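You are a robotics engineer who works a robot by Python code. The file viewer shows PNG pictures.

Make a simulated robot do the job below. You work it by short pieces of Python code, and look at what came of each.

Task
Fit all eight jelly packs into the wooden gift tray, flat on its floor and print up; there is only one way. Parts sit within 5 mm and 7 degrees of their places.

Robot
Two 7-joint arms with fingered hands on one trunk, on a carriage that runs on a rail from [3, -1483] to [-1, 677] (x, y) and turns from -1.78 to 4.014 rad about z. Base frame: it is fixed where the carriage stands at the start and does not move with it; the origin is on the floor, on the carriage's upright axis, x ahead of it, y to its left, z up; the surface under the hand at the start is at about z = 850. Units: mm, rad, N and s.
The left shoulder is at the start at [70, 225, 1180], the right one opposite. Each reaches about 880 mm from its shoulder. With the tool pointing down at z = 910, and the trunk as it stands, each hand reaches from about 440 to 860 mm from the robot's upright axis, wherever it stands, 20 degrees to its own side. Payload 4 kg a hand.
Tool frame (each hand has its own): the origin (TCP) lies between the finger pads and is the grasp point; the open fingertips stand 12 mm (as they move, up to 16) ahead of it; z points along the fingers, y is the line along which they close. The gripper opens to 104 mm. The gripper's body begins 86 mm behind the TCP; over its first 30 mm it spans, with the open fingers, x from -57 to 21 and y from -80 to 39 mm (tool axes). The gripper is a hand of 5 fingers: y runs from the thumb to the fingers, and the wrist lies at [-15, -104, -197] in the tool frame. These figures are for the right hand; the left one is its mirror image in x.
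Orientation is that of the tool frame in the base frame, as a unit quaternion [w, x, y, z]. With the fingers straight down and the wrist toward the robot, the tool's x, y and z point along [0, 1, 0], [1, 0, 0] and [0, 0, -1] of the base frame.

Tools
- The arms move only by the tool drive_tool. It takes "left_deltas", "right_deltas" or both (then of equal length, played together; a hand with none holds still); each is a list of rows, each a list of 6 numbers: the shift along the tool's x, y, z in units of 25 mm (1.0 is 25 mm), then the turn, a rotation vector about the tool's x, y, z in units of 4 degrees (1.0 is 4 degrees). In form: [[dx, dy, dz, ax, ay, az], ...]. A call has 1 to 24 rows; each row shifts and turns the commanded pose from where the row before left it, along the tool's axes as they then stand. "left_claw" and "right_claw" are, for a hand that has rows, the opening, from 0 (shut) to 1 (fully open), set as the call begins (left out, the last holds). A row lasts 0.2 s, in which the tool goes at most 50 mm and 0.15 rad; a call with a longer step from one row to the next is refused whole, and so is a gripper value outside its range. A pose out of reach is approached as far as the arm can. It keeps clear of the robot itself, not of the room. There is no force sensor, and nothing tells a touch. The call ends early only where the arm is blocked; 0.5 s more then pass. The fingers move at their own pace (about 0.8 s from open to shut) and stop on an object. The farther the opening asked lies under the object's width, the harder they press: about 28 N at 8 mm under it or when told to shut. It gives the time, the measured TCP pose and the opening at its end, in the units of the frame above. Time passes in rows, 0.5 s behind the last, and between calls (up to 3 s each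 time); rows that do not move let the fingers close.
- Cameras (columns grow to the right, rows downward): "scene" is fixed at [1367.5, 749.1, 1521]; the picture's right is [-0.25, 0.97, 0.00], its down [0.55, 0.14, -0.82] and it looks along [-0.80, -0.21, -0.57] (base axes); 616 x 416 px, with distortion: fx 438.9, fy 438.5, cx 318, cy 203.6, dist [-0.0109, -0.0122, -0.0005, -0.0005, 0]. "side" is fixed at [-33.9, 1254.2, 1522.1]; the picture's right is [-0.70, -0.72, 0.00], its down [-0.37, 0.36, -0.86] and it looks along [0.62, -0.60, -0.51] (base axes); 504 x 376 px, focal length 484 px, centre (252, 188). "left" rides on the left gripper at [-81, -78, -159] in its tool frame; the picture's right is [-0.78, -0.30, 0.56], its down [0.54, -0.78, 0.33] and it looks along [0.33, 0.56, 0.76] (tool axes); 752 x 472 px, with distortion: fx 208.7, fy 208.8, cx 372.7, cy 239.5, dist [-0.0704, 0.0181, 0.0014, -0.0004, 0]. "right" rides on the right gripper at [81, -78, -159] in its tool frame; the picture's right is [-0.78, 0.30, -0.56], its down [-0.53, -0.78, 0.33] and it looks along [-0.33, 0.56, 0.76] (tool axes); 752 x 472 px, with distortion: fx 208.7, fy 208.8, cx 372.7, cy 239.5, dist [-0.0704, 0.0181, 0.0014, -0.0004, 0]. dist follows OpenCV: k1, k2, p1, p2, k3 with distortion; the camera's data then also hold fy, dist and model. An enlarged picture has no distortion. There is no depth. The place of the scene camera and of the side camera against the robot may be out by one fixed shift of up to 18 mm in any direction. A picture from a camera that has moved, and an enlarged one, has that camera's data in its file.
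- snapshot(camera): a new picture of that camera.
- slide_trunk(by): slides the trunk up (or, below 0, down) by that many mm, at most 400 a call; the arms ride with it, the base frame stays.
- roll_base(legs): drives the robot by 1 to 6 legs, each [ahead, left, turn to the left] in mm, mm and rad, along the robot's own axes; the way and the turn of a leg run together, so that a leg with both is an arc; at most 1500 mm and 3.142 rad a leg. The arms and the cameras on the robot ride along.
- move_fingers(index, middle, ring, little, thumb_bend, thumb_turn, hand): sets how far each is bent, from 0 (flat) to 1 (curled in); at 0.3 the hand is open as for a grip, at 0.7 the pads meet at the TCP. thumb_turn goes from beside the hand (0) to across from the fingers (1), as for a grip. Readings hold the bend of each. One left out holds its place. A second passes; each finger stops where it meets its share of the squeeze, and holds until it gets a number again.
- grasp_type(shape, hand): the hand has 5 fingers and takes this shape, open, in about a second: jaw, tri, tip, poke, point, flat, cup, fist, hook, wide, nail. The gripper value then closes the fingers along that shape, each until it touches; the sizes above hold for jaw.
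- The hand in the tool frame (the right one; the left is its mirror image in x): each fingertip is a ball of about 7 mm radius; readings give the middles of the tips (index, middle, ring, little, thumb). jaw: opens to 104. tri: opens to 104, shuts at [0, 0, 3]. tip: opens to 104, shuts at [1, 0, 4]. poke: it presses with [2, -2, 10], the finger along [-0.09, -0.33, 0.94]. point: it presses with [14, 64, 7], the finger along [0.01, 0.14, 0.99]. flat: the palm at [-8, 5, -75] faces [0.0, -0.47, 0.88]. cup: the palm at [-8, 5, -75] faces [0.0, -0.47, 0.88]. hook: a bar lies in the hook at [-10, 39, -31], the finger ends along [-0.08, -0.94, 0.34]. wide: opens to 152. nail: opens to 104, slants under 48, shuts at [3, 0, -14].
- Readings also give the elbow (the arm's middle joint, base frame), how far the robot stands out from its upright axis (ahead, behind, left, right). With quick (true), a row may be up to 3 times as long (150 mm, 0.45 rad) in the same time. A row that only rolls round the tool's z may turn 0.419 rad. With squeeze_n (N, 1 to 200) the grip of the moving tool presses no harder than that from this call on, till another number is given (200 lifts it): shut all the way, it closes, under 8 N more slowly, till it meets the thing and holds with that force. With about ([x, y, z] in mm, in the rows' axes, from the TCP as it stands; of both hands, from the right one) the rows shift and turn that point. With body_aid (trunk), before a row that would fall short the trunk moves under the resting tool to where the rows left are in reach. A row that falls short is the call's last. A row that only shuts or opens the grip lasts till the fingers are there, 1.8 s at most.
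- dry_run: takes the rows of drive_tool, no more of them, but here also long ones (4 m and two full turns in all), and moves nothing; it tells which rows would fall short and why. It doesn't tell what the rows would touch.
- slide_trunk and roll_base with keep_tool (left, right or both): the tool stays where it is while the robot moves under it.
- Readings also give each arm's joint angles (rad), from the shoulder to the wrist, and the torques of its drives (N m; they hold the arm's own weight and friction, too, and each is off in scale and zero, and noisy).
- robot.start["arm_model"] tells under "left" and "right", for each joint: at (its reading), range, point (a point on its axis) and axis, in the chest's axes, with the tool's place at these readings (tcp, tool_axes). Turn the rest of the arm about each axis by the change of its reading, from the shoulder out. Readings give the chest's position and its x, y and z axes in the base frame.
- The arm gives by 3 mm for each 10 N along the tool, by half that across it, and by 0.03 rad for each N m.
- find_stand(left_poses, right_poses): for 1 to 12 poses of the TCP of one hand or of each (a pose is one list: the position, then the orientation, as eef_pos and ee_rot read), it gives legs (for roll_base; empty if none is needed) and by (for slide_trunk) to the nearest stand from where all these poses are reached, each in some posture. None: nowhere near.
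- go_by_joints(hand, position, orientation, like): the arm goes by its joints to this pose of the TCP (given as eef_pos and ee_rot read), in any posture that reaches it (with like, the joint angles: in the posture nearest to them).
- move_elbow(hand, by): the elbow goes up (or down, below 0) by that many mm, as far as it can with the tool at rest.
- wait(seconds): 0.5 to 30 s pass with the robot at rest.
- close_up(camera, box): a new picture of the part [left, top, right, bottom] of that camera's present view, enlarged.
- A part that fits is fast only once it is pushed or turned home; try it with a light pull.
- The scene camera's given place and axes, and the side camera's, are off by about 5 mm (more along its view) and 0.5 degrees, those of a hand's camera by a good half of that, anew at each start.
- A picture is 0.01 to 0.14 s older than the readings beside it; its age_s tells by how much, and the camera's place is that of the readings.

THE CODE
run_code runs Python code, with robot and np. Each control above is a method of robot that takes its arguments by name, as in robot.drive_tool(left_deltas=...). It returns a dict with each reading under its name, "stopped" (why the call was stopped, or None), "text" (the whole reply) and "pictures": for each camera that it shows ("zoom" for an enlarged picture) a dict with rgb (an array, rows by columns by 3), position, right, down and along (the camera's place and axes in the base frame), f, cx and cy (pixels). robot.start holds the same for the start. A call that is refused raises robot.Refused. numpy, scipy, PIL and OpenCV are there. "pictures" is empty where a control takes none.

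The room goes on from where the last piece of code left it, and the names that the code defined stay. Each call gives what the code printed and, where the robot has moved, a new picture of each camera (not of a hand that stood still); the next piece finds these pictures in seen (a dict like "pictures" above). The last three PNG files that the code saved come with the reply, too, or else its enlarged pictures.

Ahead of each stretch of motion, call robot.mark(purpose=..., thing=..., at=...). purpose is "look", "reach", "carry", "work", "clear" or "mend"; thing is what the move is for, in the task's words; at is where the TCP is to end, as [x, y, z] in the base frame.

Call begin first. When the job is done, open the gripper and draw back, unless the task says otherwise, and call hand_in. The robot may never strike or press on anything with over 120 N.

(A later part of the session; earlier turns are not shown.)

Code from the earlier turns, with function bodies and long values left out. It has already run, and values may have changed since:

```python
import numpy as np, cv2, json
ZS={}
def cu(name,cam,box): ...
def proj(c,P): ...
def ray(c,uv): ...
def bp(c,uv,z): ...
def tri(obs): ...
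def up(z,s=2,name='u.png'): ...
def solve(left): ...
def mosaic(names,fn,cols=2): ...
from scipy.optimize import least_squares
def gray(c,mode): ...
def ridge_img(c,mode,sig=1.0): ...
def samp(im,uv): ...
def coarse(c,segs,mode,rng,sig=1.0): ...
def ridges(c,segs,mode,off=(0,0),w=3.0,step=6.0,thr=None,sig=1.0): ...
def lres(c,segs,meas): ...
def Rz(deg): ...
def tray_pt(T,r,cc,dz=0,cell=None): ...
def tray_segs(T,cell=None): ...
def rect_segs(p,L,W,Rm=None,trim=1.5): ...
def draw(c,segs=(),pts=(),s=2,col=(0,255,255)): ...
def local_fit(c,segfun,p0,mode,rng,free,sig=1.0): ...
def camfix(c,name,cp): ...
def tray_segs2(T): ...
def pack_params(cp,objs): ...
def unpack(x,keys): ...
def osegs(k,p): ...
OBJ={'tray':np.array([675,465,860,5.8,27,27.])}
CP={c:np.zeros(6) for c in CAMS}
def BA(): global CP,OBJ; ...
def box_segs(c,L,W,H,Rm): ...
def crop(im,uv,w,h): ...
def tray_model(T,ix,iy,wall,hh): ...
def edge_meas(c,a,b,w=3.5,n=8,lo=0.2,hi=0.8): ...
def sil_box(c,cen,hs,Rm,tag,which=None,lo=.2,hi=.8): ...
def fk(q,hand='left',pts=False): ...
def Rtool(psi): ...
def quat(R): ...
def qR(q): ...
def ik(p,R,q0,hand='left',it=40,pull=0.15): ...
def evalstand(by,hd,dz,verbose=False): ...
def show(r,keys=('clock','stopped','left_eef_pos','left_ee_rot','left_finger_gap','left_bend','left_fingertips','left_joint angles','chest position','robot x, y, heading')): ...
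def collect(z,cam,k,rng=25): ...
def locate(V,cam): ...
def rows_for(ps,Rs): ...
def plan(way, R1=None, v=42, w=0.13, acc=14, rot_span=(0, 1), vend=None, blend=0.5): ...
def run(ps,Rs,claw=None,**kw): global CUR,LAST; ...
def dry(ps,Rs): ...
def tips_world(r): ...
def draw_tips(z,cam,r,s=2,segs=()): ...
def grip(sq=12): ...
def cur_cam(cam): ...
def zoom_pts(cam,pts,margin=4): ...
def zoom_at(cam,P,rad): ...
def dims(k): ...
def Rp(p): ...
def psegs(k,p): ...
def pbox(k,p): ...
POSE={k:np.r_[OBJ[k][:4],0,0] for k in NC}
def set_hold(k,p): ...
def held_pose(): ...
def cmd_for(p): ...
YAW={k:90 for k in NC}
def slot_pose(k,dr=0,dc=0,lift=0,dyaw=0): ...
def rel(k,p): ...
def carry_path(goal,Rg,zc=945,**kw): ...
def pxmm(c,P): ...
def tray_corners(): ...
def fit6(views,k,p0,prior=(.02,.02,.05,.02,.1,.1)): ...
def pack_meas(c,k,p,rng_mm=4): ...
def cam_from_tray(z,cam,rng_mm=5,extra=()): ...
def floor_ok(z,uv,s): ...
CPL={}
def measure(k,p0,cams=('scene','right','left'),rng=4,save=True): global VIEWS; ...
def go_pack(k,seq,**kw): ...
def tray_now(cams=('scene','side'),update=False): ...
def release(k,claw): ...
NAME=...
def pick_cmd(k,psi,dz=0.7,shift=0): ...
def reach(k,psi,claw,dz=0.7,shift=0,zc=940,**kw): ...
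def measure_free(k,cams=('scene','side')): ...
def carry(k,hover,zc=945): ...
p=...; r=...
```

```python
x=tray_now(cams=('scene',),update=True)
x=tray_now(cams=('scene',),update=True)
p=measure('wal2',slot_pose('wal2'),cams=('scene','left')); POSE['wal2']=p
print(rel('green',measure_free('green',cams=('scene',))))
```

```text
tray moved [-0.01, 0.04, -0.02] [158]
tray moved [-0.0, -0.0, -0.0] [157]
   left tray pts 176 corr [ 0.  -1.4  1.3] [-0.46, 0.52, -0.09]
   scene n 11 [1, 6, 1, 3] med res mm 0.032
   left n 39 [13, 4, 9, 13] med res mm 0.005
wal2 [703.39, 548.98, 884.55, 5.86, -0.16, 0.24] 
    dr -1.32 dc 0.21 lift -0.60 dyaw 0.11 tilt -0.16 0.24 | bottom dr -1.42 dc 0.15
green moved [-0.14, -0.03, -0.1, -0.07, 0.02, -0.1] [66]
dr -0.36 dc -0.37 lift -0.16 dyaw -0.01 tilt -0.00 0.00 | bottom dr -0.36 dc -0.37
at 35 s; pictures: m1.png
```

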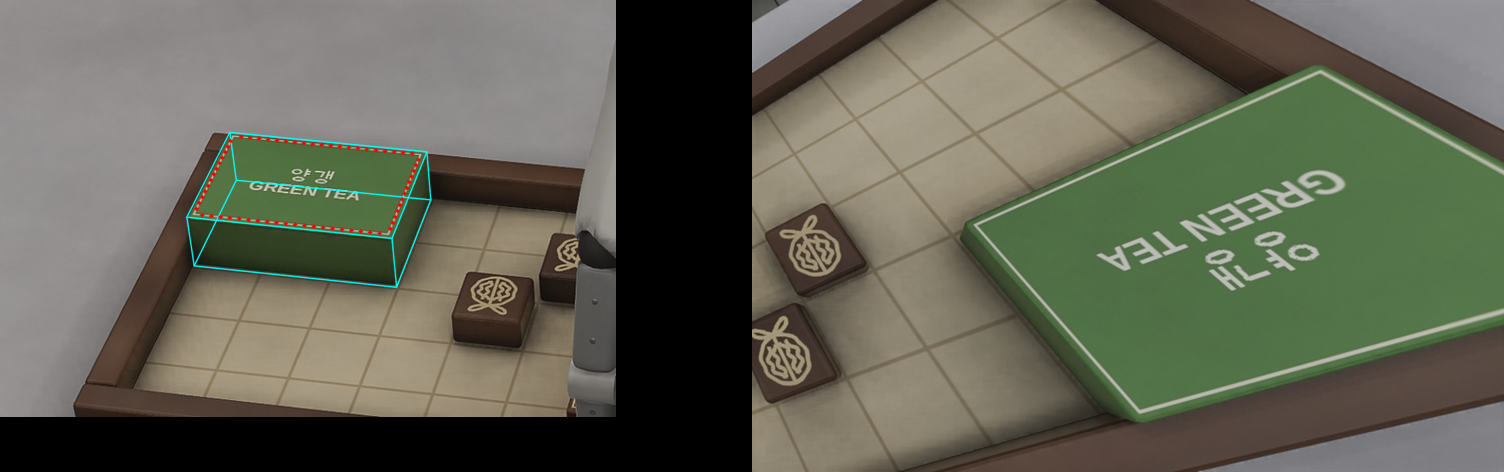

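```python
r=reach('wal1',POSE['wal1'][3]-180,0.64,dz=1.2)
if r is not None and r['stopped'] is None:
    r=grip(12)
    POSE['wal2']=measure_free('wal2'); print(rel('wal2',POSE['wal2']))
    p=measure_free('wal1')
```

```text
t 38.6 stop None rows 17 pos [383.5, 856.4, 873.9] err [ 0.7  0.3 -0.3] rot err [-0.06, 0.34, 0.1] gap 66.7
   tips [[-9.2, 40.5, 4.7], [8.7, 40.7, 3.6], [-0.3, -40.7, 2.9]] q [0.745, 1.747, -1.848, 2.199, -0.284, -0.038, 1.169] chest [-1.8, 655.2, 1306.4]
t 40.0 stop None rows 1 pos [383.4, 856.4, 873.8] err [ 0.6  0.3 -0.4] rot err [-0.06, 0.34, 0.24] gap 48.8
   tips [[-8.3, 31.0, 4.2], [9.1, 30.6, 3.9], [-0.2, -33.3, 2.9]] q [0.747, 1.747, -1.848, 2.199, -0.283, -0.038, 1.169] chest [-1.8, 655.3, 1306.4]
wal2 moved [-0.28, -0.06, 0.34, 0.02, 0.13, -0.26] [52, 0]
dr -1.60 dc 0.18 lift -0.26 dyaw 0.13 tilt -0.03 -0.02 | bottom dr -1.59 dc 0.16
wal1 moved [0.13, -0.71, 0.15, 0.07, -0.03, 0.12] [36, 29]
at 40 s; pictures: scene, left, side, m1.png
```

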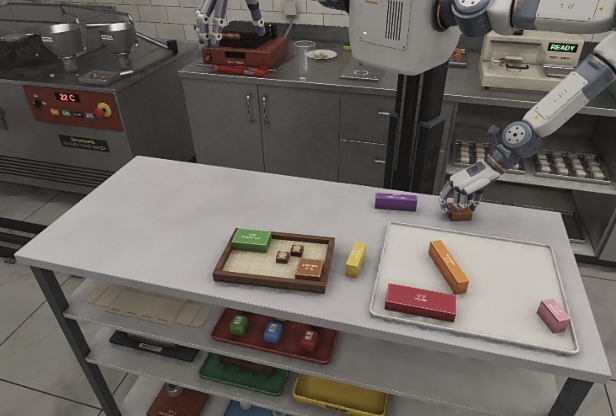

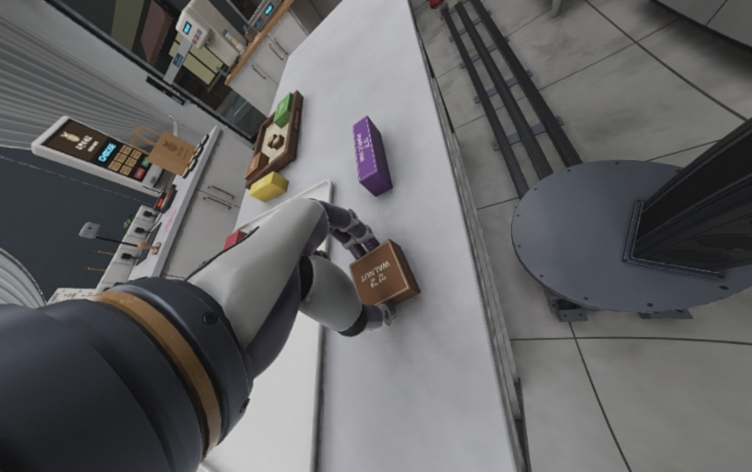

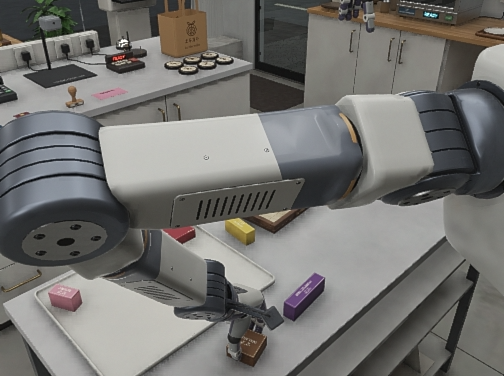

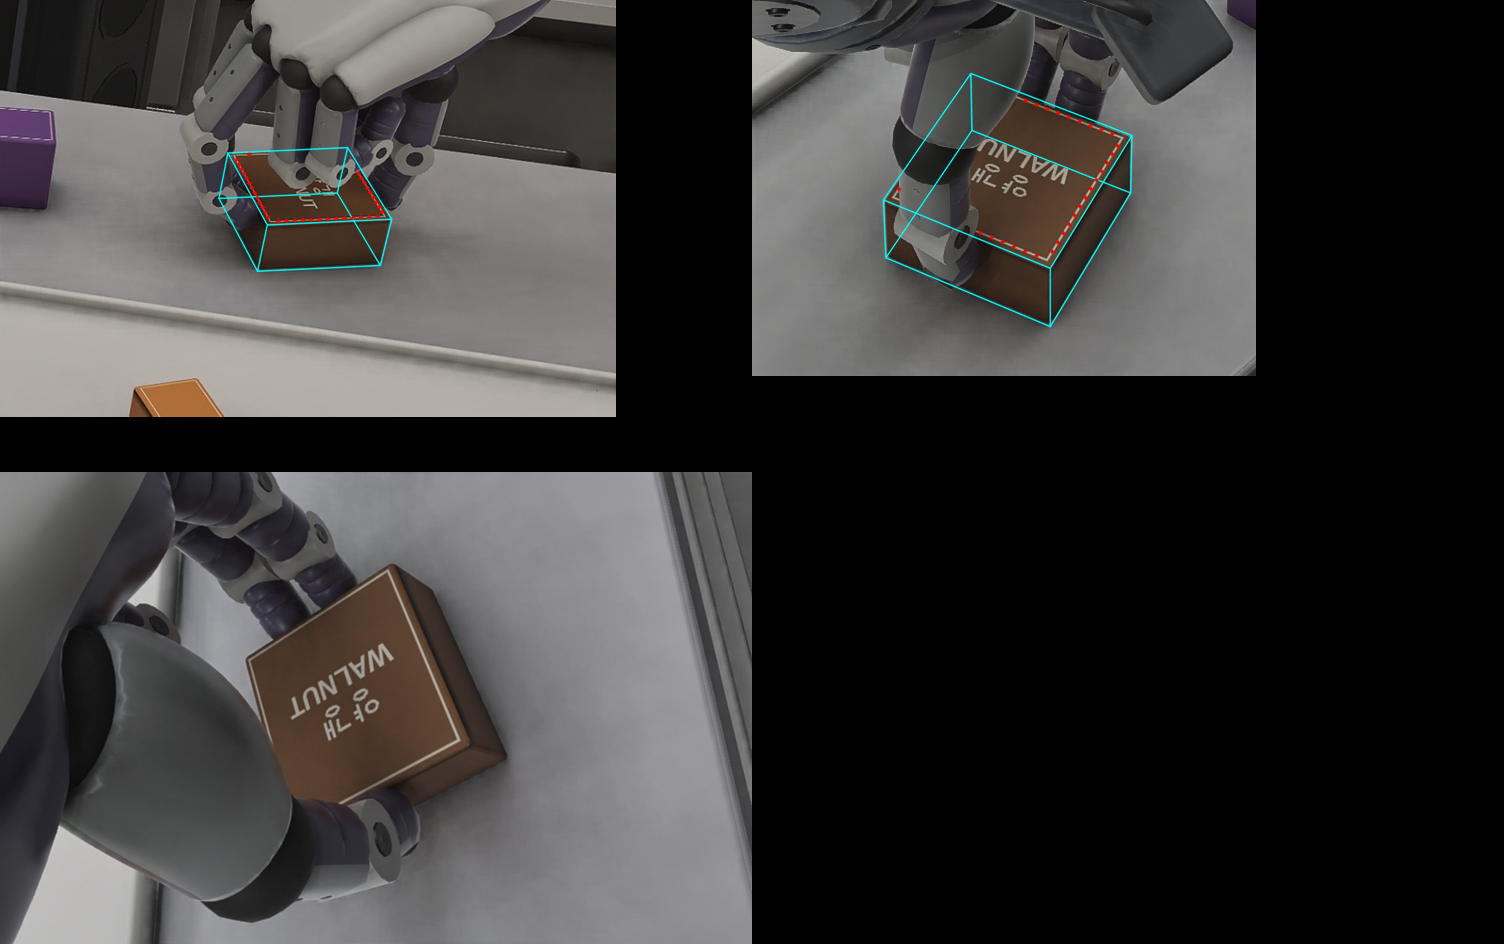

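```python
YAW['wal1']=90
set_hold('wal1',p)
r=carry('wal1',(-4.5,-0.3,19))
if r is not None: p=measure('wal1',held_pose(),cams=('scene','right','left','side'))
```

```text
t 44.9 stop None rows 16 pos [647.6, 542.5, 905.1] err [ 0.1 -0.5 -0.1] rot err [0.01, -0.11, -0.12] gap 46.7
   tips [[-7.9, 29.9, 4.1], [8.7, 29.9, 4.4], [-0.2, -33.3, 2.9]] q [0.733, 0.588, -0.717, 1.278, 1.244, -1.093, -0.696] chest [-1.7, 654.9, 1306.3]
   right tray pts 181 corr [-4.3 -4.7 -2.8] [-0.78, -0.06, -0.2]
   left tray pts 98 corr [1.4 2.9 0.3] [-0.29, 0.14, -0.12]
   scene n 34 [13, 5, 5, 11] med res mm 0.04
   right n 25 [0, 13, 6, 6] med res mm 0.034
   left n 38 [6, 13, 13, 6] med res mm 0.309
   side n 0 [0, 0, 0, 0] med res mm None
wal1 [647.81, 542.78, 902.96, 95.6, 0.28, -0.88] 
    dr -3.06 dc -0.40 lift 17.81 dyaw -0.15 tilt 0.28 -0.88 | bottom dr -2.67 dc -0.31
at 45 s; pictures: scene, left, side, m1.png
```

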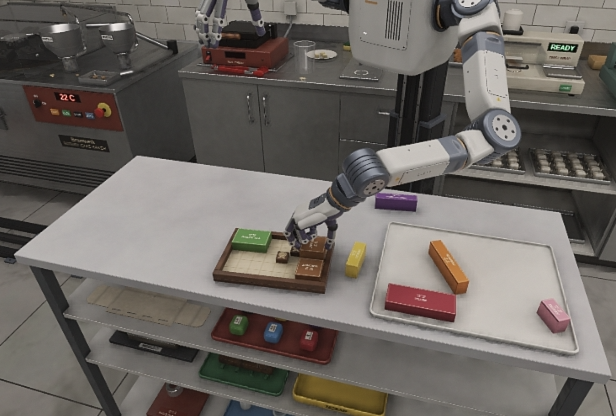

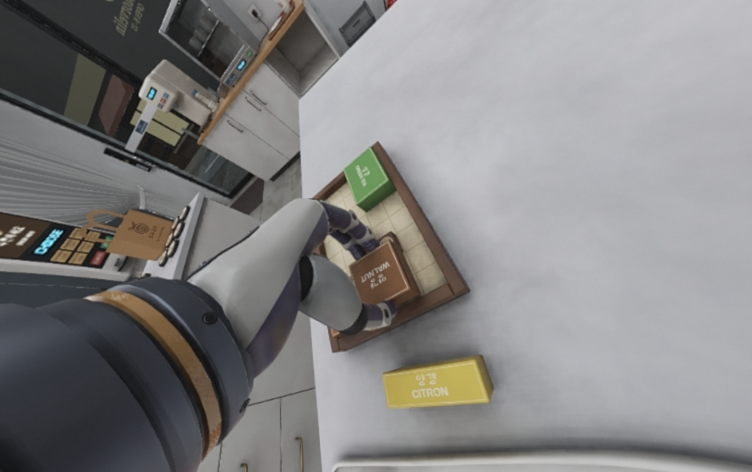

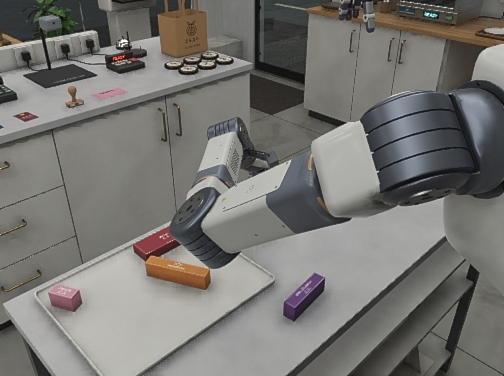

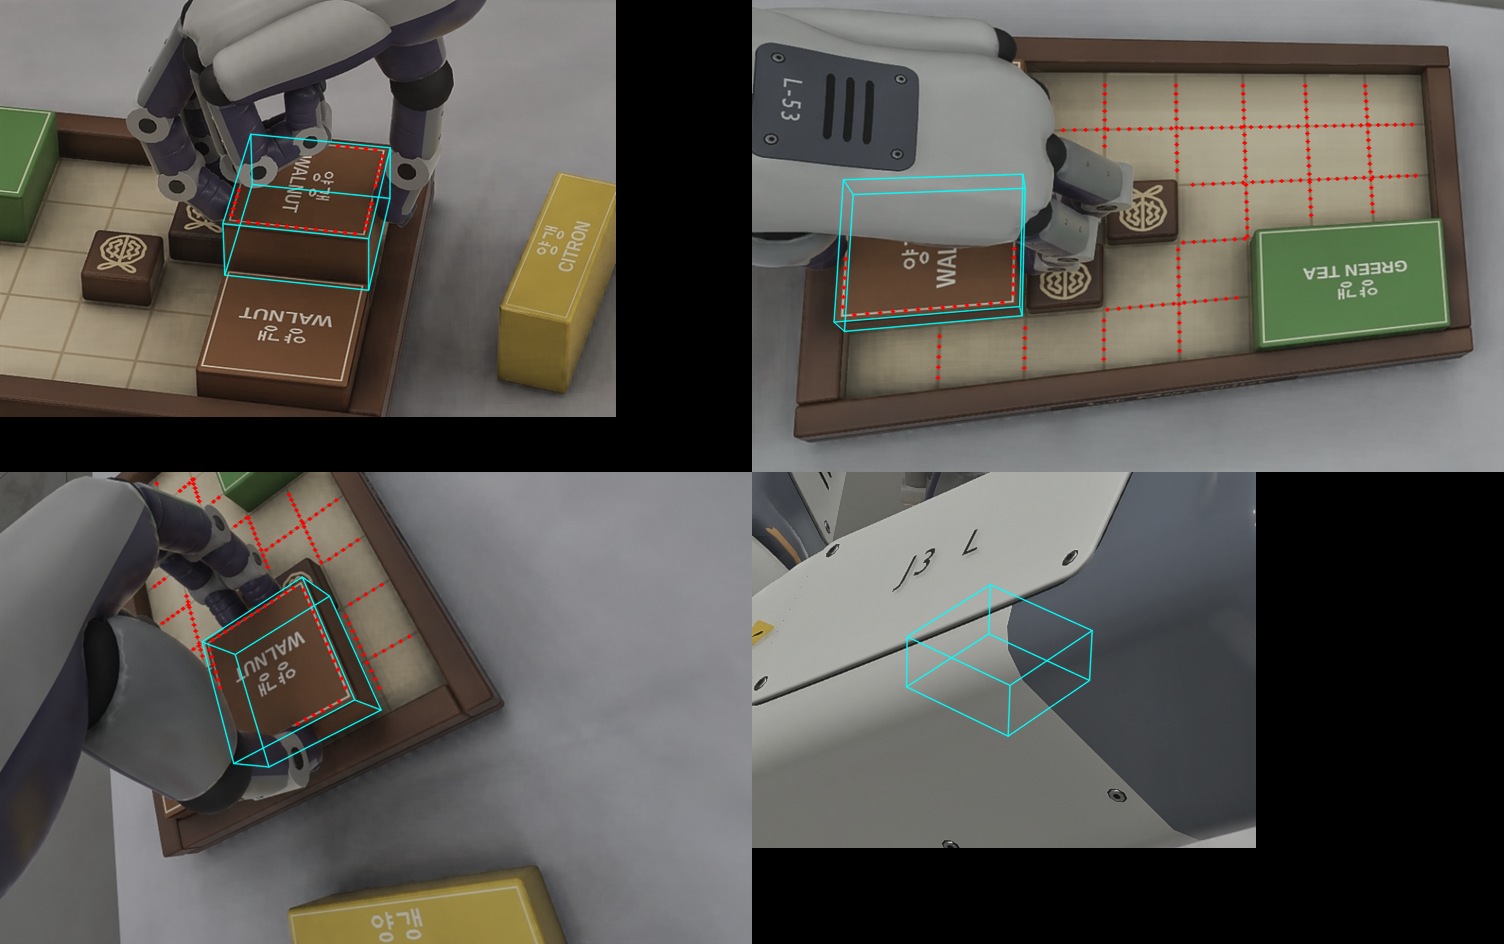

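```python
POSE['green']=np.r_[638.6,392.15,885.1,95.77,0,0]
POSE['wal2'][2]=885.1; POSE['wal2'][0]+=0.2; POSE['wal2'][4:]=0
SC6=np.array([1,1,1,1e-3,1e-3,1e-3])
def measure2(k,p0,land={'right':('citron','plum'),'left':('citron',)},cams=('scene','right','left'),rng=4):
    T=OBJ['tray']; D={}; views=[]; LM={}
    for cam in cams:
        pts=np.array([a for s in pbox(k,p0) for a in s])
        if cam in('left','right'):
            if cam=='right': z=zoom_pts(cam,tray_corners())
            else: z=zoom_pts(cam,np.r_[pts,np.array([p0[:3]+Rz(T[3])@[a,b,-40] for a in(-65,65) for b in(-75,75)])])
            CPL.pop(cam,None); d,m=cam_from_tray(z,cam); D[cam]=d; LM[cam]=[(z,tray_segs2(T),m,'tray')]
            for o in land.get(cam,()):
                z2=zoom_pts(cam,np.array([a for s in pbox(o,POSE[o]) for a in s])); c2=camfix(z2,cam,{cam:d})
                LM[cam].append((z2,psegs(o,POSE[o]),pack_meas(c2,o,POSE[o],1.5),o))
        else: z=zoom_pts(cam,pts)
        views.append([cam,z,None])
    hc=list(D); p=p0.copy()
    C=lambda cam,z,DD:camfix(z,cam,DD if cam in DD else CP)
    for it in range(3):
        for v in views: v[2]=pack_meas(C(v[0],v[1],D),k,p,rng if it==0 else 0)
        def f(x,det=False):
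            DD={c:x[6+6*i:12+6*i]*SC6 for i,c in enumerate(hc)}; r=[]
            for cam,z,m in views:
                c=C(cam,z,DD); r.append(lres(c,psegs(k,x[:6]),m)/pxmm(c,x[:3])/0.04)
            for cam in hc:
                for z,sg,m,o in LM[cam]:
                    c=C(cam,z,DD); r.append(lres(c,sg,m)/pxmm(c,np.mean(sg,(0,1)))/(0.1 if o=='tray' else 0.1))
            if det: return r
            for cam in hc: r.append((DD[cam]-CP[cam])/SC6/[1.5,1.5,1.5,4,4,4])
            r.append((x[:6]-p0)/[3,3,3,3,2,2])
            return np.concatenate(r)
        s=least_squares(f,np.concatenate([p]+[D[c]/SC6 for c in hc]),loss='cauchy',f_scale=1.5)
        p=s.x[:6]; D={c:s.x[6+6*i:12+6*i]*SC6 for i,c in enumerate(hc)}
    R=f(s.x,True); names=[v[0] for v in views]+[c+':'+l[3] for c in hc for l in LM[c]]
    print('  ',[(n,len(r_),round(float(np.median(np.abs(r_))),1) if len(r_) else None) for n,r_ in zip(names,R)])
    print('  ',{c:(D[c][:3].round(1).tolist(),np.degrees(D[c][3:]).round(2).tolist()) for c in hc})
    mosaic([draw(C(cam,z,D),pbox(k,p),[a[1] for a in m],s=1) for cam,z,m in views],'m1.png')
    print(k,np.round(p,2).tolist(),'\n   ',rel(k,p))
    return p
p1=measure2('wal1',p)
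p2=measure2('wal1',p,cams=('scene','right'))
p3=measure2('wal1',p,cams=('scene','left'))
```

```text
[('scene', 35, 0.3), ('right', 25, 0.2), ('left', 38, 0.2), ('right:tray', 182, 1.0), ('right:citron', 38, 0.3), ('right:plum', 2, 10.3), ('left:tray', 96, 0.8), ('left:citron', 50, 0.2)]
   {'right': ([-1.3, -1.0, -2.2], [-0.51, -0.32, 0.01]), 'left': ([0.6, 3.0, -0.2], [-0.26, 0.31, -0.14])}
wal1 [647.42, 542.75, 902.81, 95.67, -0.05, -0.89] 
    dr -3.45 dc -0.39 lift 17.66 dyaw -0.08 tilt -0.05 -0.89 | bottom dr -3.08 dc -0.45
   [('scene', 35, 0.2), ('right', 25, 0.2), ('right:tray', 182, 0.9), ('right:citron', 38, 0.3), ('right:plum', 1, 11.7)]
   {'right': ([-1.6, -2.2, -2.3], [-0.59, -0.29, -0.06])}
wal1 [647.51, 542.77, 902.88, 95.67, -0.02, -0.92] 
    dr -3.36 dc -0.37 lift 17.73 dyaw -0.08 tilt -0.02 -0.92 | bottom dr -2.97 dc -0.42
   [('scene', 35, 0.2), ('left', 38, 0.1), ('left:tray', 97, 0.8), ('left:citron', 50, 0.2)]
   {'left': ([0.7, 3.0, -0.2], [-0.27, 0.29, -0.12])}
wal1 [647.4, 542.75, 902.8, 95.68, -0.06, -0.89] 
    dr -3.47 dc -0.38 lift 17.65 dyaw -0.07 tilt -0.06 -0.89 | bottom dr -3.10 dc -0.45
at 45 s; pictures: m1.png
```

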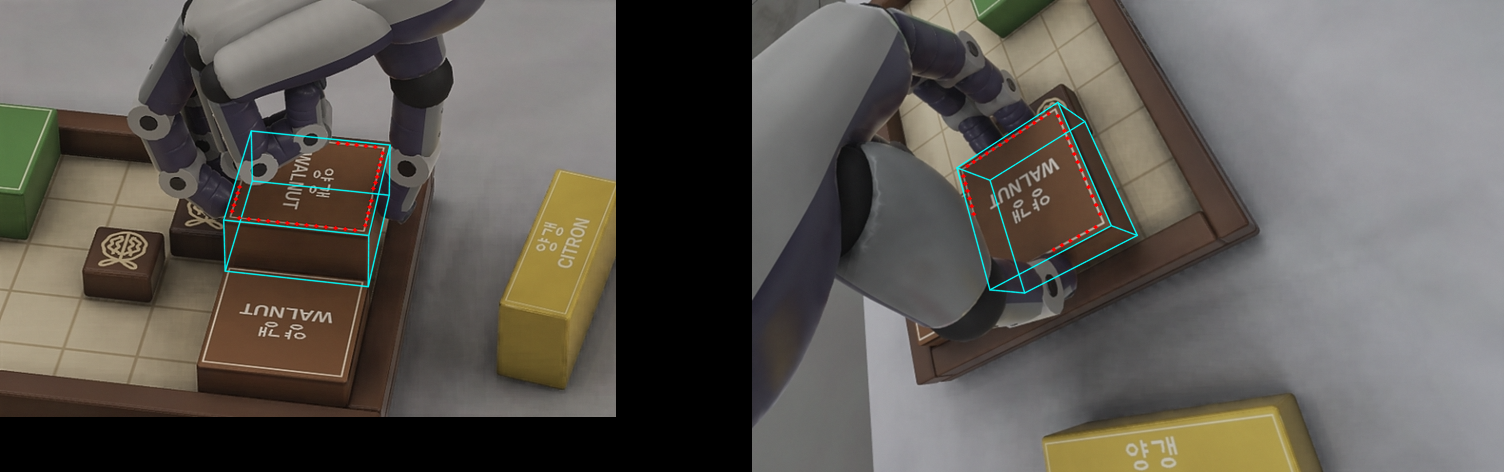

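```python
set_hold('wal1',p1)
r=go_pack('wal1',[(-3.2,-0.3,15),(-3.0,-0.3,11.5),(-2.6,-0.3,7),(-1.6,-0.3,3.8),(0.0,-0.25,2.4),(1.1,-0.2,1.8),(1.2,-0.2,0.6)])
p=measure2('wal1',held_pose(),land={'right':('citron',),'left':('citron',)})
q=measure_free('wal2',cams=('scene',)); print(rel('wal2',q)); tray_now(cams=('scene',))
```

```text
t 46.4 stop None rows 7 pos [653.5, 543.5, 888.2] err [ 1.4 -0.2  0.1] rot err [0.14, 0.05, 0.26] gap 46.7
   tips [[-8.2, 29.8, 4.0], [8.7, 29.9, 4.4], [-0.2, -33.3, 2.9]] q [0.735, 0.565, -0.717, 1.208, 1.257, -1.082, -0.735] chest [-1.9, 654.9, 1306.3]
   [('scene', 34, 0.2), ('right', 26, 0.2), ('left', 38, 0.2), ('right:tray', 193, 0.9), ('right:citron', 40, 0.3), ('left:tray', 93, 0.7), ('left:citron', 50, 0.1)]
   {'right': ([-1.1, -0.9, -2.0], [-0.52, -0.35, 0.04]), 'left': ([0.0, 2.7, -0.6], [-0.2, 0.26, -0.12])}
wal1 [651.76, 543.76, 887.12, 96.05, 0.11, -0.02] 
    dr 0.97 dc 0.19 lift 1.97 dyaw 0.30 tilt 0.11 -0.02 | bottom dr 0.98 dc 0.24
wal2 moved [1.26, 0.18, -0.06, 0.15, 0.01, 0.0] [52]
dr -0.13 dc 0.20 lift -0.11 dyaw 0.28 tilt 0.01 0.00 | bottom dr -0.13 dc 0.21
tray moved [-0.01, -0.0, 0.01] [153]
at 46 s; pictures: scene, left, side, m1.png
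```

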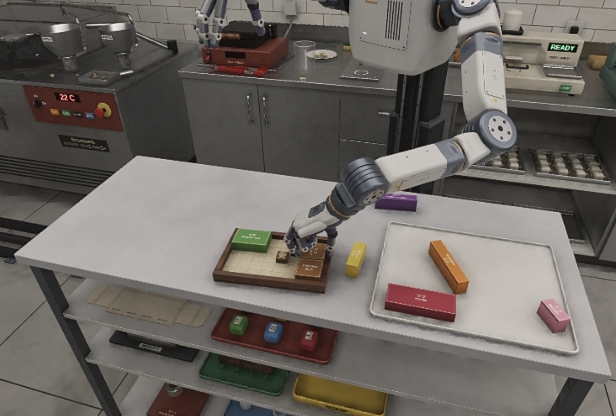

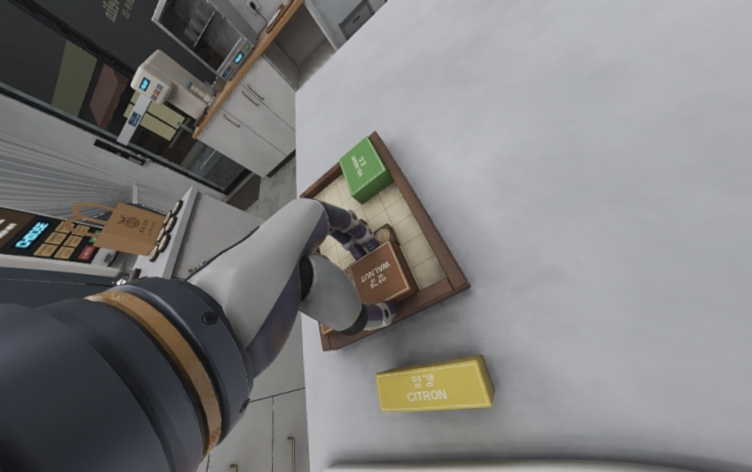

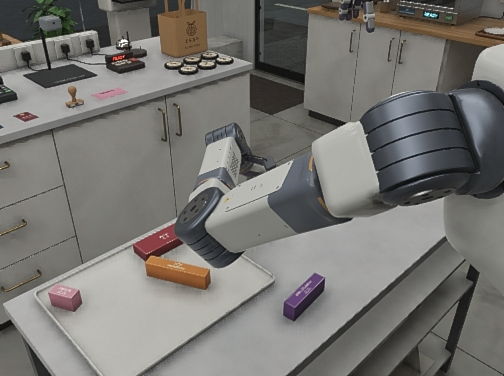

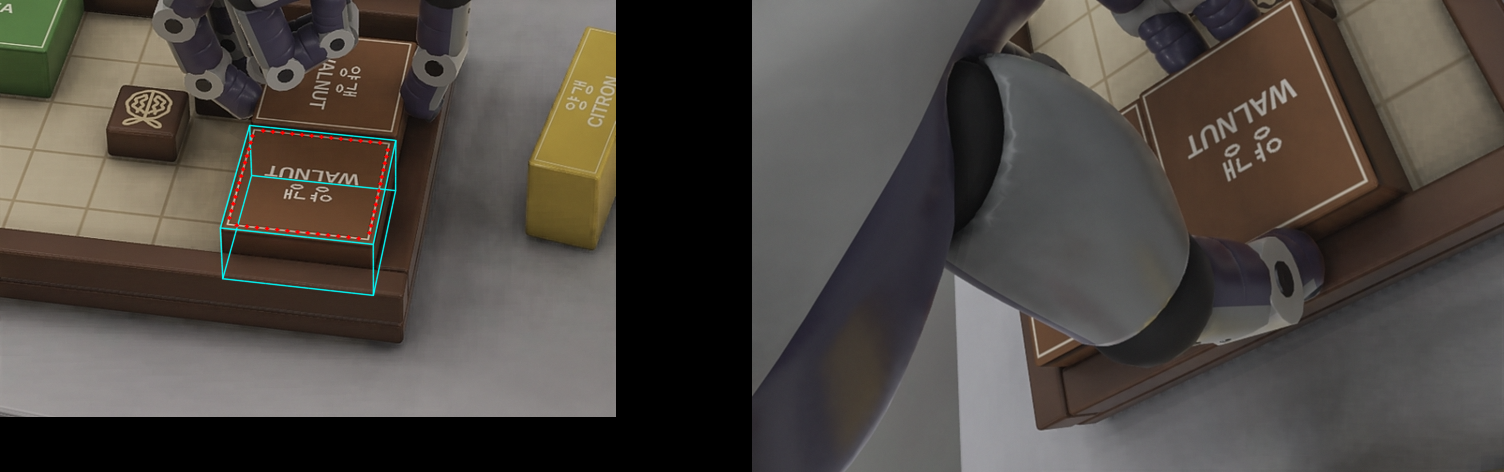

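```python
POSE['wal2']=q
r=release('wal1',0.60)
p=measure2('wal1',slot_pose('wal1',1,0.2),land={'right':('citron',),'left':('citron',)}); POSE['wal1']=p
cs=camfix(ZS['plum_sc'],'scene',CP); cd=camfix(ZS['plum_sd'],'side',CP)
for z in (855,858,861,864):
    print(z,bp(cs,[(84,295),(484,372)],z)[:,:2].round(1).tolist(),bp(cd,[(12,236),(340,72)],z)[:,:2].round(1).tolist())
```

```text
t 47.7 stop None rows 1 pos [652.3, 542.5, 888.0] err [ 0.2 -1.2 -0.1] rot err [0.14, 0.05, 0.26] gap 63.1
   tips [[-9.0, 38.4, 4.6], [9.3, 37.2, 3.9], [0.4, -39.5, 3.2]] q [0.735, 0.564, -0.717, 1.206, 1.257, -1.082, -0.735] chest [-1.9, 655.1, 1306.3]
   [('scene', 35, 0.3), ('right', 28, 0.2), ('left', 43, 0.3), ('right:tray', 192, 0.9), ('right:citron', 40, 0.2), ('left:tray', 89, 0.6), ('left:citron', 50, 0.3)]
   {'right': ([-0.3, -0.9, -1.3], [-0.53, -0.44, 0.05]), 'left': ([0.7, 2.0, 0.1], [-0.15, 0.34, -0.14])}
wal1 [651.87, 543.82, 885.03, 95.75, -0.03, -0.03] 
    dr 1.08 dc 0.24 lift -0.12 dyaw 0.00 tilt -0.03 -0.03 | bottom dr 1.09 dc 0.23
855 [[771.8, 716.2], [770.8, 843.6]] [[776.3, 859.8], [777.1, 706.7]]
858 [[774.5, 716.3], [773.4, 843.1]] [[772.7, 861.5], [773.5, 709.2]]
861 [[777.1, 716.5], [776.1, 842.7]] [[769.1, 863.3], [769.9, 711.6]]
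864 [[779.8, 716.6], [778.7, 842.2]] [[765.4, 865.0], [766.2, 714.0]]
at 48 s; pictures: scene, left, side, m1.png
```

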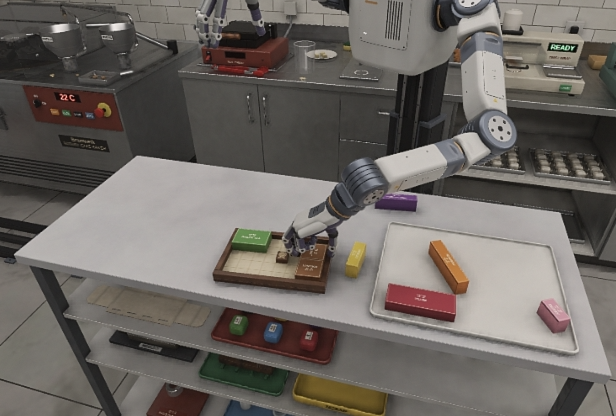

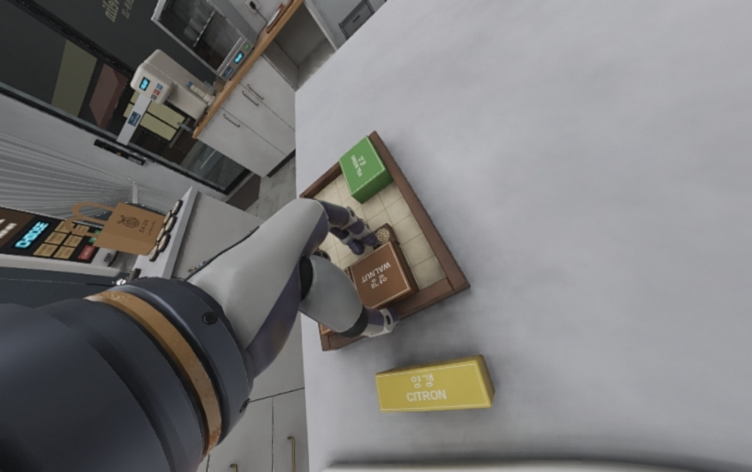

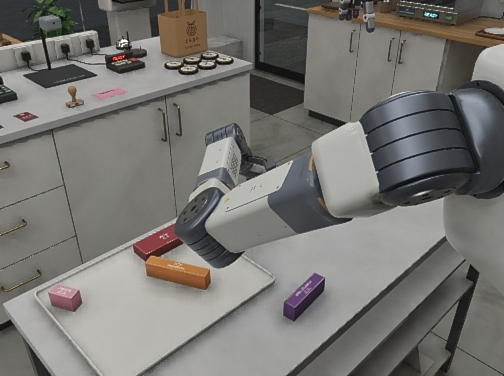

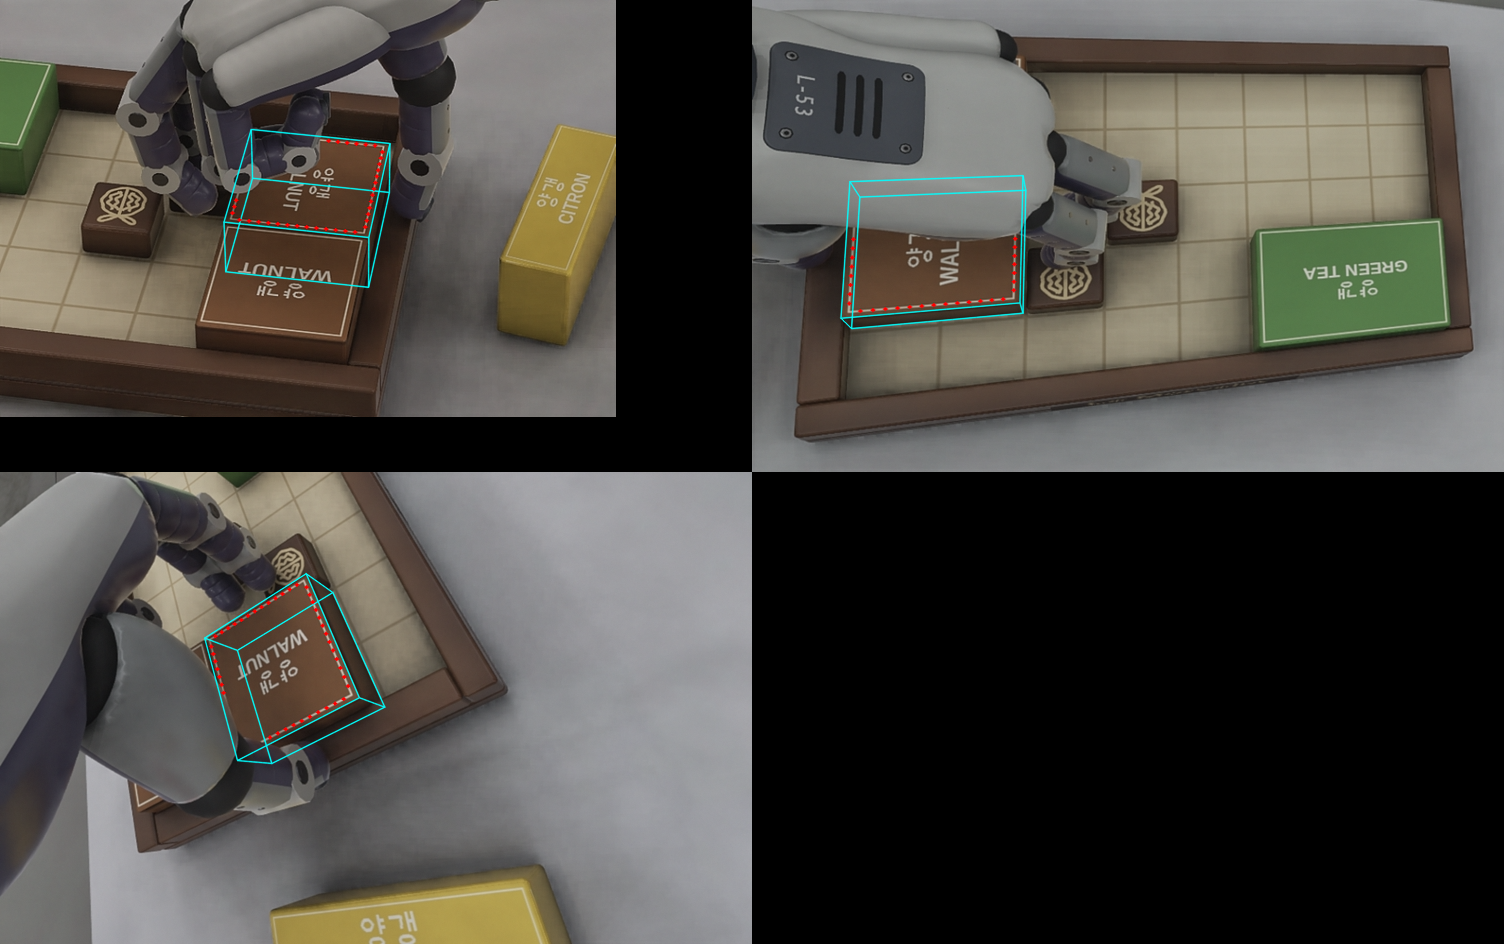

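```python
r=reach('plum',POSE['plum'][3]-90,0.64,dz=0.9)
if r is not None and r['stopped'] is None:
    r=grip(15)
    p=measure_free('plum')
```

```text
t 51.6 stop None rows 17 pos [725.8, 782.5, 877.4] err [-0.6 -1.  -0.5] rot err [0.08, 0.08, -0.06] gap 66.3
   tips [[-8.8, 39.9, 3.4], [8.9, 39.6, 3.6], [0.2, -41.3, 3.4]] q [0.365, 0.859, -0.452, 1.497, 0.442, -1.08, 0.859] chest [-1.4, 655.6, 1304.6]
t 53.4 stop None rows 1 pos [725.9, 782.7, 877.5] err [-0.5 -0.8 -0.4] rot err [0.16, 0.0, -0.06] gap 46.9
   tips [[-7.8, 30.3, 4.4], [8.1, 30.3, 3.8], [-0.3, -32.4, 3.6]] q [0.363, 0.859, -0.45, 1.499, 0.44, -1.08, 0.86] chest [-1.3, 655.7, 1304.6]
plum moved [1.16, -0.05, -0.04, 0.33, -0.02, 0.02] [65, 15]
at 53 s; pictures: scene, left, side, m1.png
```

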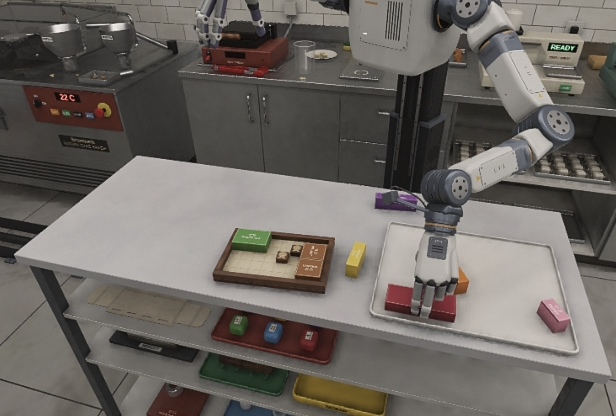

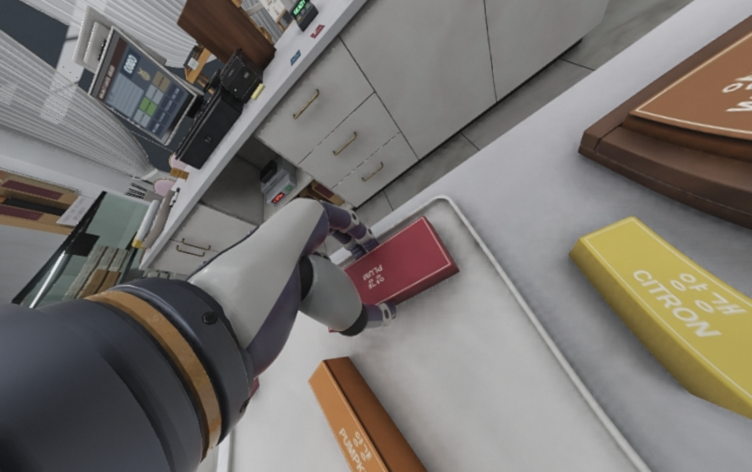

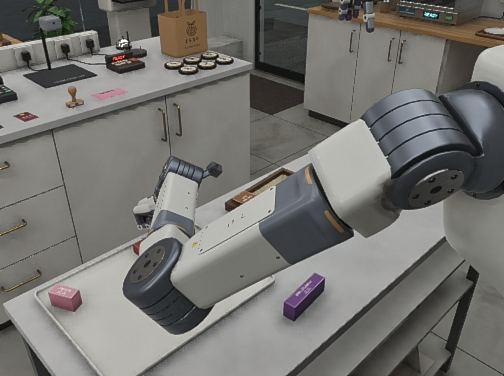

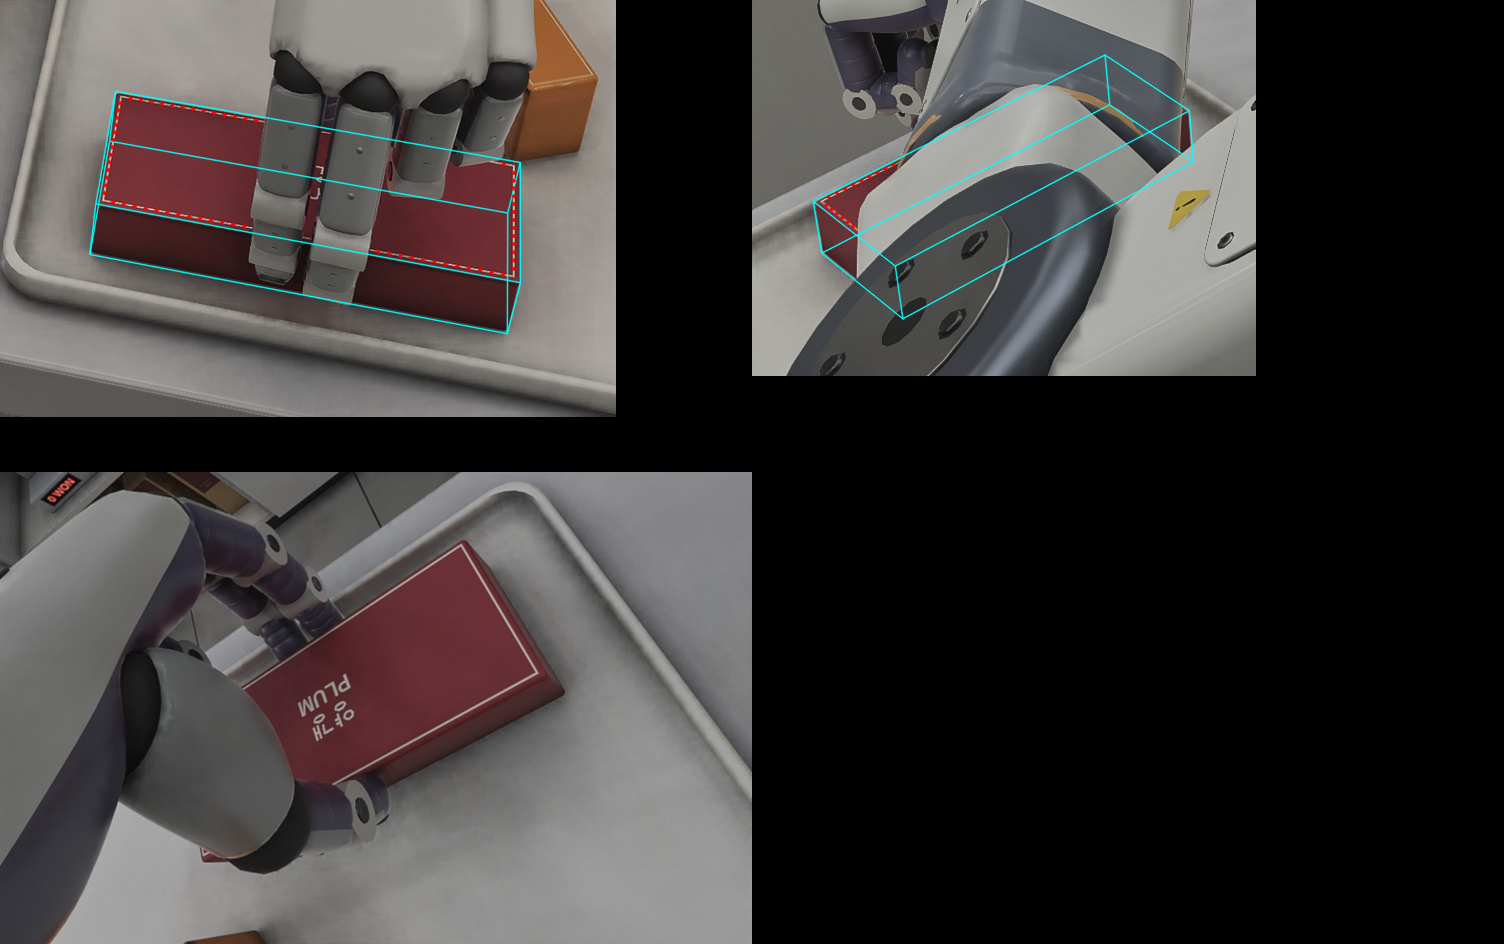

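```python
set_hold('plum',p)
r=carry('plum',(-0.5,1.8,20),zc=950)
if r is not None: p=measure2('plum',held_pose(),land={'right':('citron',),'left':()})
```

```text
t 56.9 stop None rows 15 pos [714.6, 430.0, 905.6] err [-2.   0.3 -0.5] rot err [-0.1, -0.06, 0.17] gap 46.7
   tips [[-7.8, 30.3, 4.4], [9.7, 29.6, 4.4], [-0.4, -32.6, 3.2]] q [0.949, 0.054, -0.771, 0.798, 0.045, -1.274, 1.166] chest [-2.0, 655.1, 1306.8]
   [('scene', 69, 0.3), ('right', 39, 0.4), ('left', 59, 0.2), ('right:tray', 12, 2.0), ('right:citron', 50, 0.3), ('left:tray', 46, 0.6)]
   {'right': ([-0.9, 0.5, -1.8], [-0.43, -0.37, 0.12]), 'left': ([0.7, 0.2, 1.0], [-0.19, 0.34, -0.11])}
plum [716.61, 428.23, 904.77, 97.0, -0.36, -0.1] 
    dr -0.28 dc 0.64 lift 19.62 dyaw 1.24 tilt -0.36 -0.10 | bottom dr -0.25 dc 0.49
at 57 s; pictures: scene, left, side, m1.png
```

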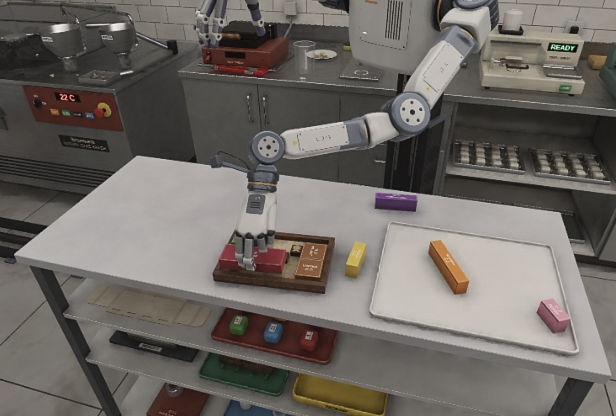

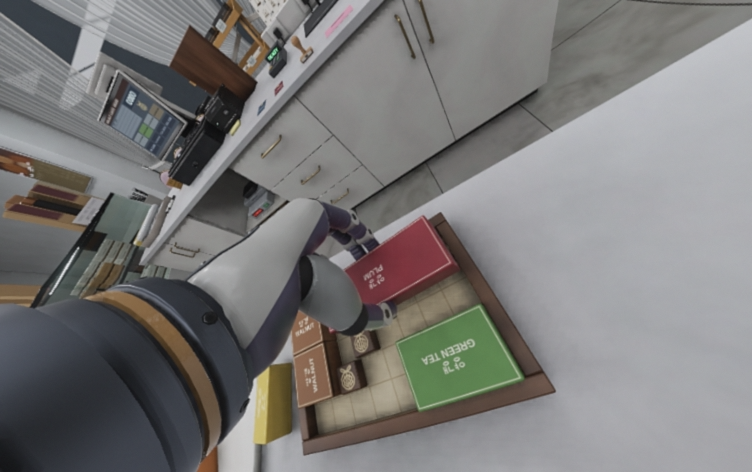

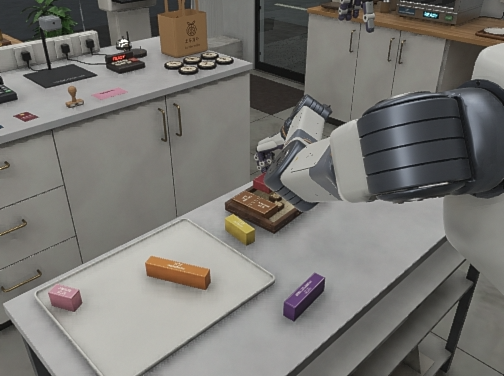

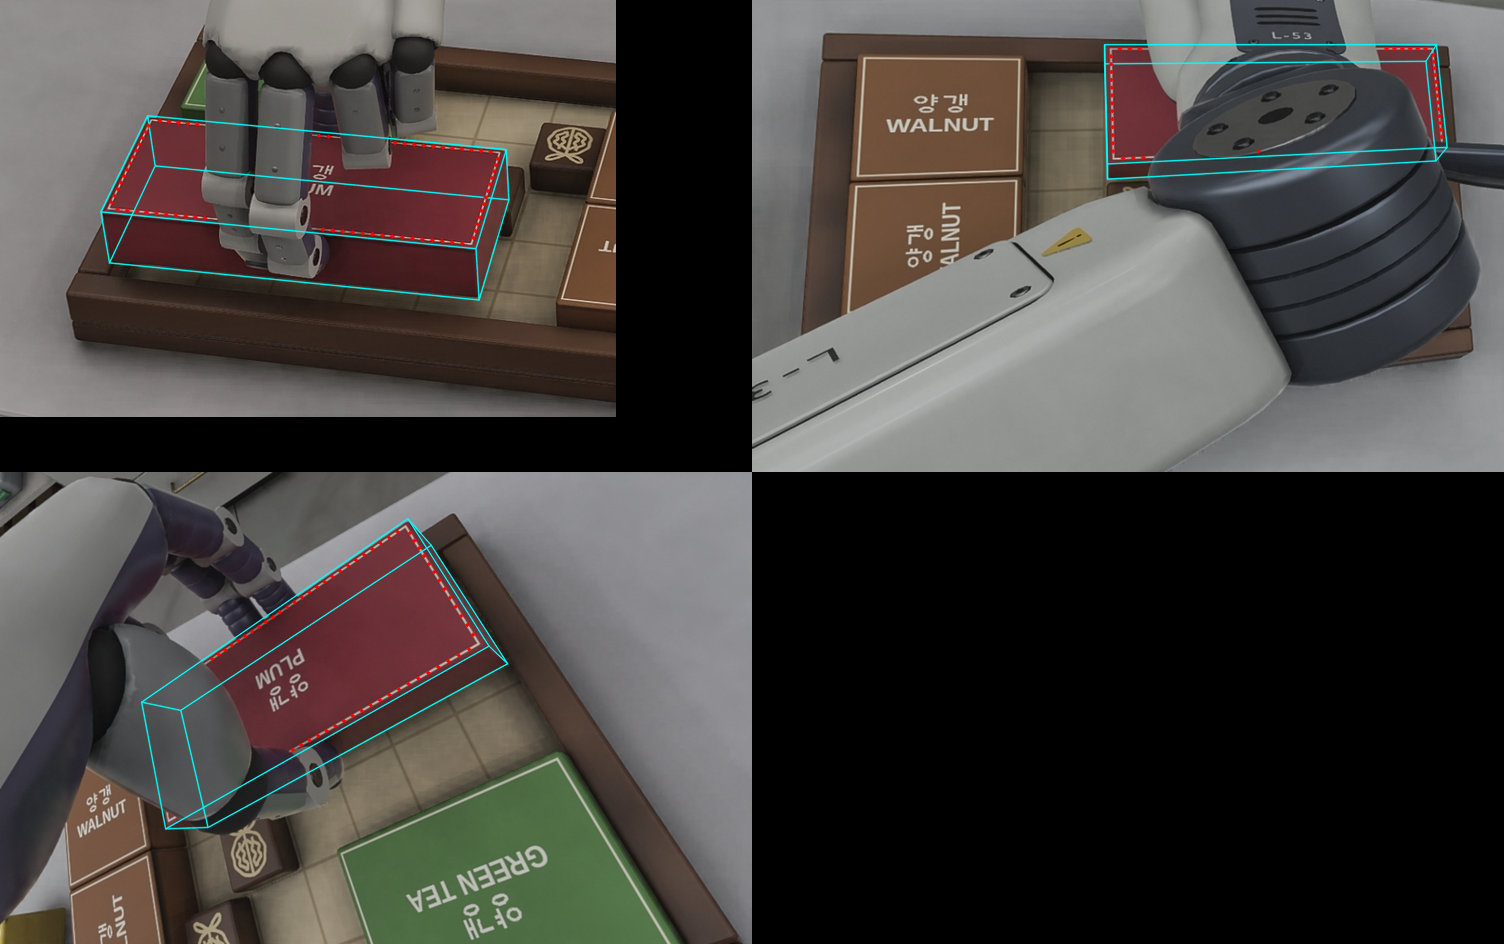

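```python
set_hold('plum',p)
r=go_pack('plum',[(-0.5,1.0,17.8,0.4),(-0.7,1.3,15.0,-0.3)])
LAND={'right':('citron','wal2'),'left':('green',)}
p=measure2('plum',held_pose(),land=LAND)
```

```text
t 57.9 stop None rows 2 pos [717.1, 430.2, 900.4] err [ 1.  -0.1 -1.1] rot err [0.01, 0.19, -0.23] gap 45.8
   tips [[-7.8, 30.3, 4.4], [9.7, 29.6, 4.4], [0.0, -32.9, 2.8]] q [0.944, 0.059, -0.775, 0.798, 0.054, -1.257, 1.134] chest [-2.0, 655.4, 1306.8]
   [('scene', 69, 0.2), ('right', 44, 0.4), ('left', 60, 0.1), ('right:tray', 10, 1.6), ('right:citron', 9, 1.2), ('right:wal2', 24, 0.5), ('left:tray', 33, 0.9), ('left:green', 66, 0.1)]
   {'right': ([-2.8, 0.2, -2.8], [-0.41, -0.16, 0.06]), 'left': ([0.4, 0.2, -0.2], [-0.21, 0.23, -0.12])}
plum [715.75, 429.79, 900.44, 94.11, 0.25, 0.04] 
    dr -0.97 dc 2.28 lift 15.29 dyaw -1.64 tilt 0.25 0.04 | bottom dr -0.98 dc 2.39
at 58 s; pictures: scene, left, side, m1.png
```

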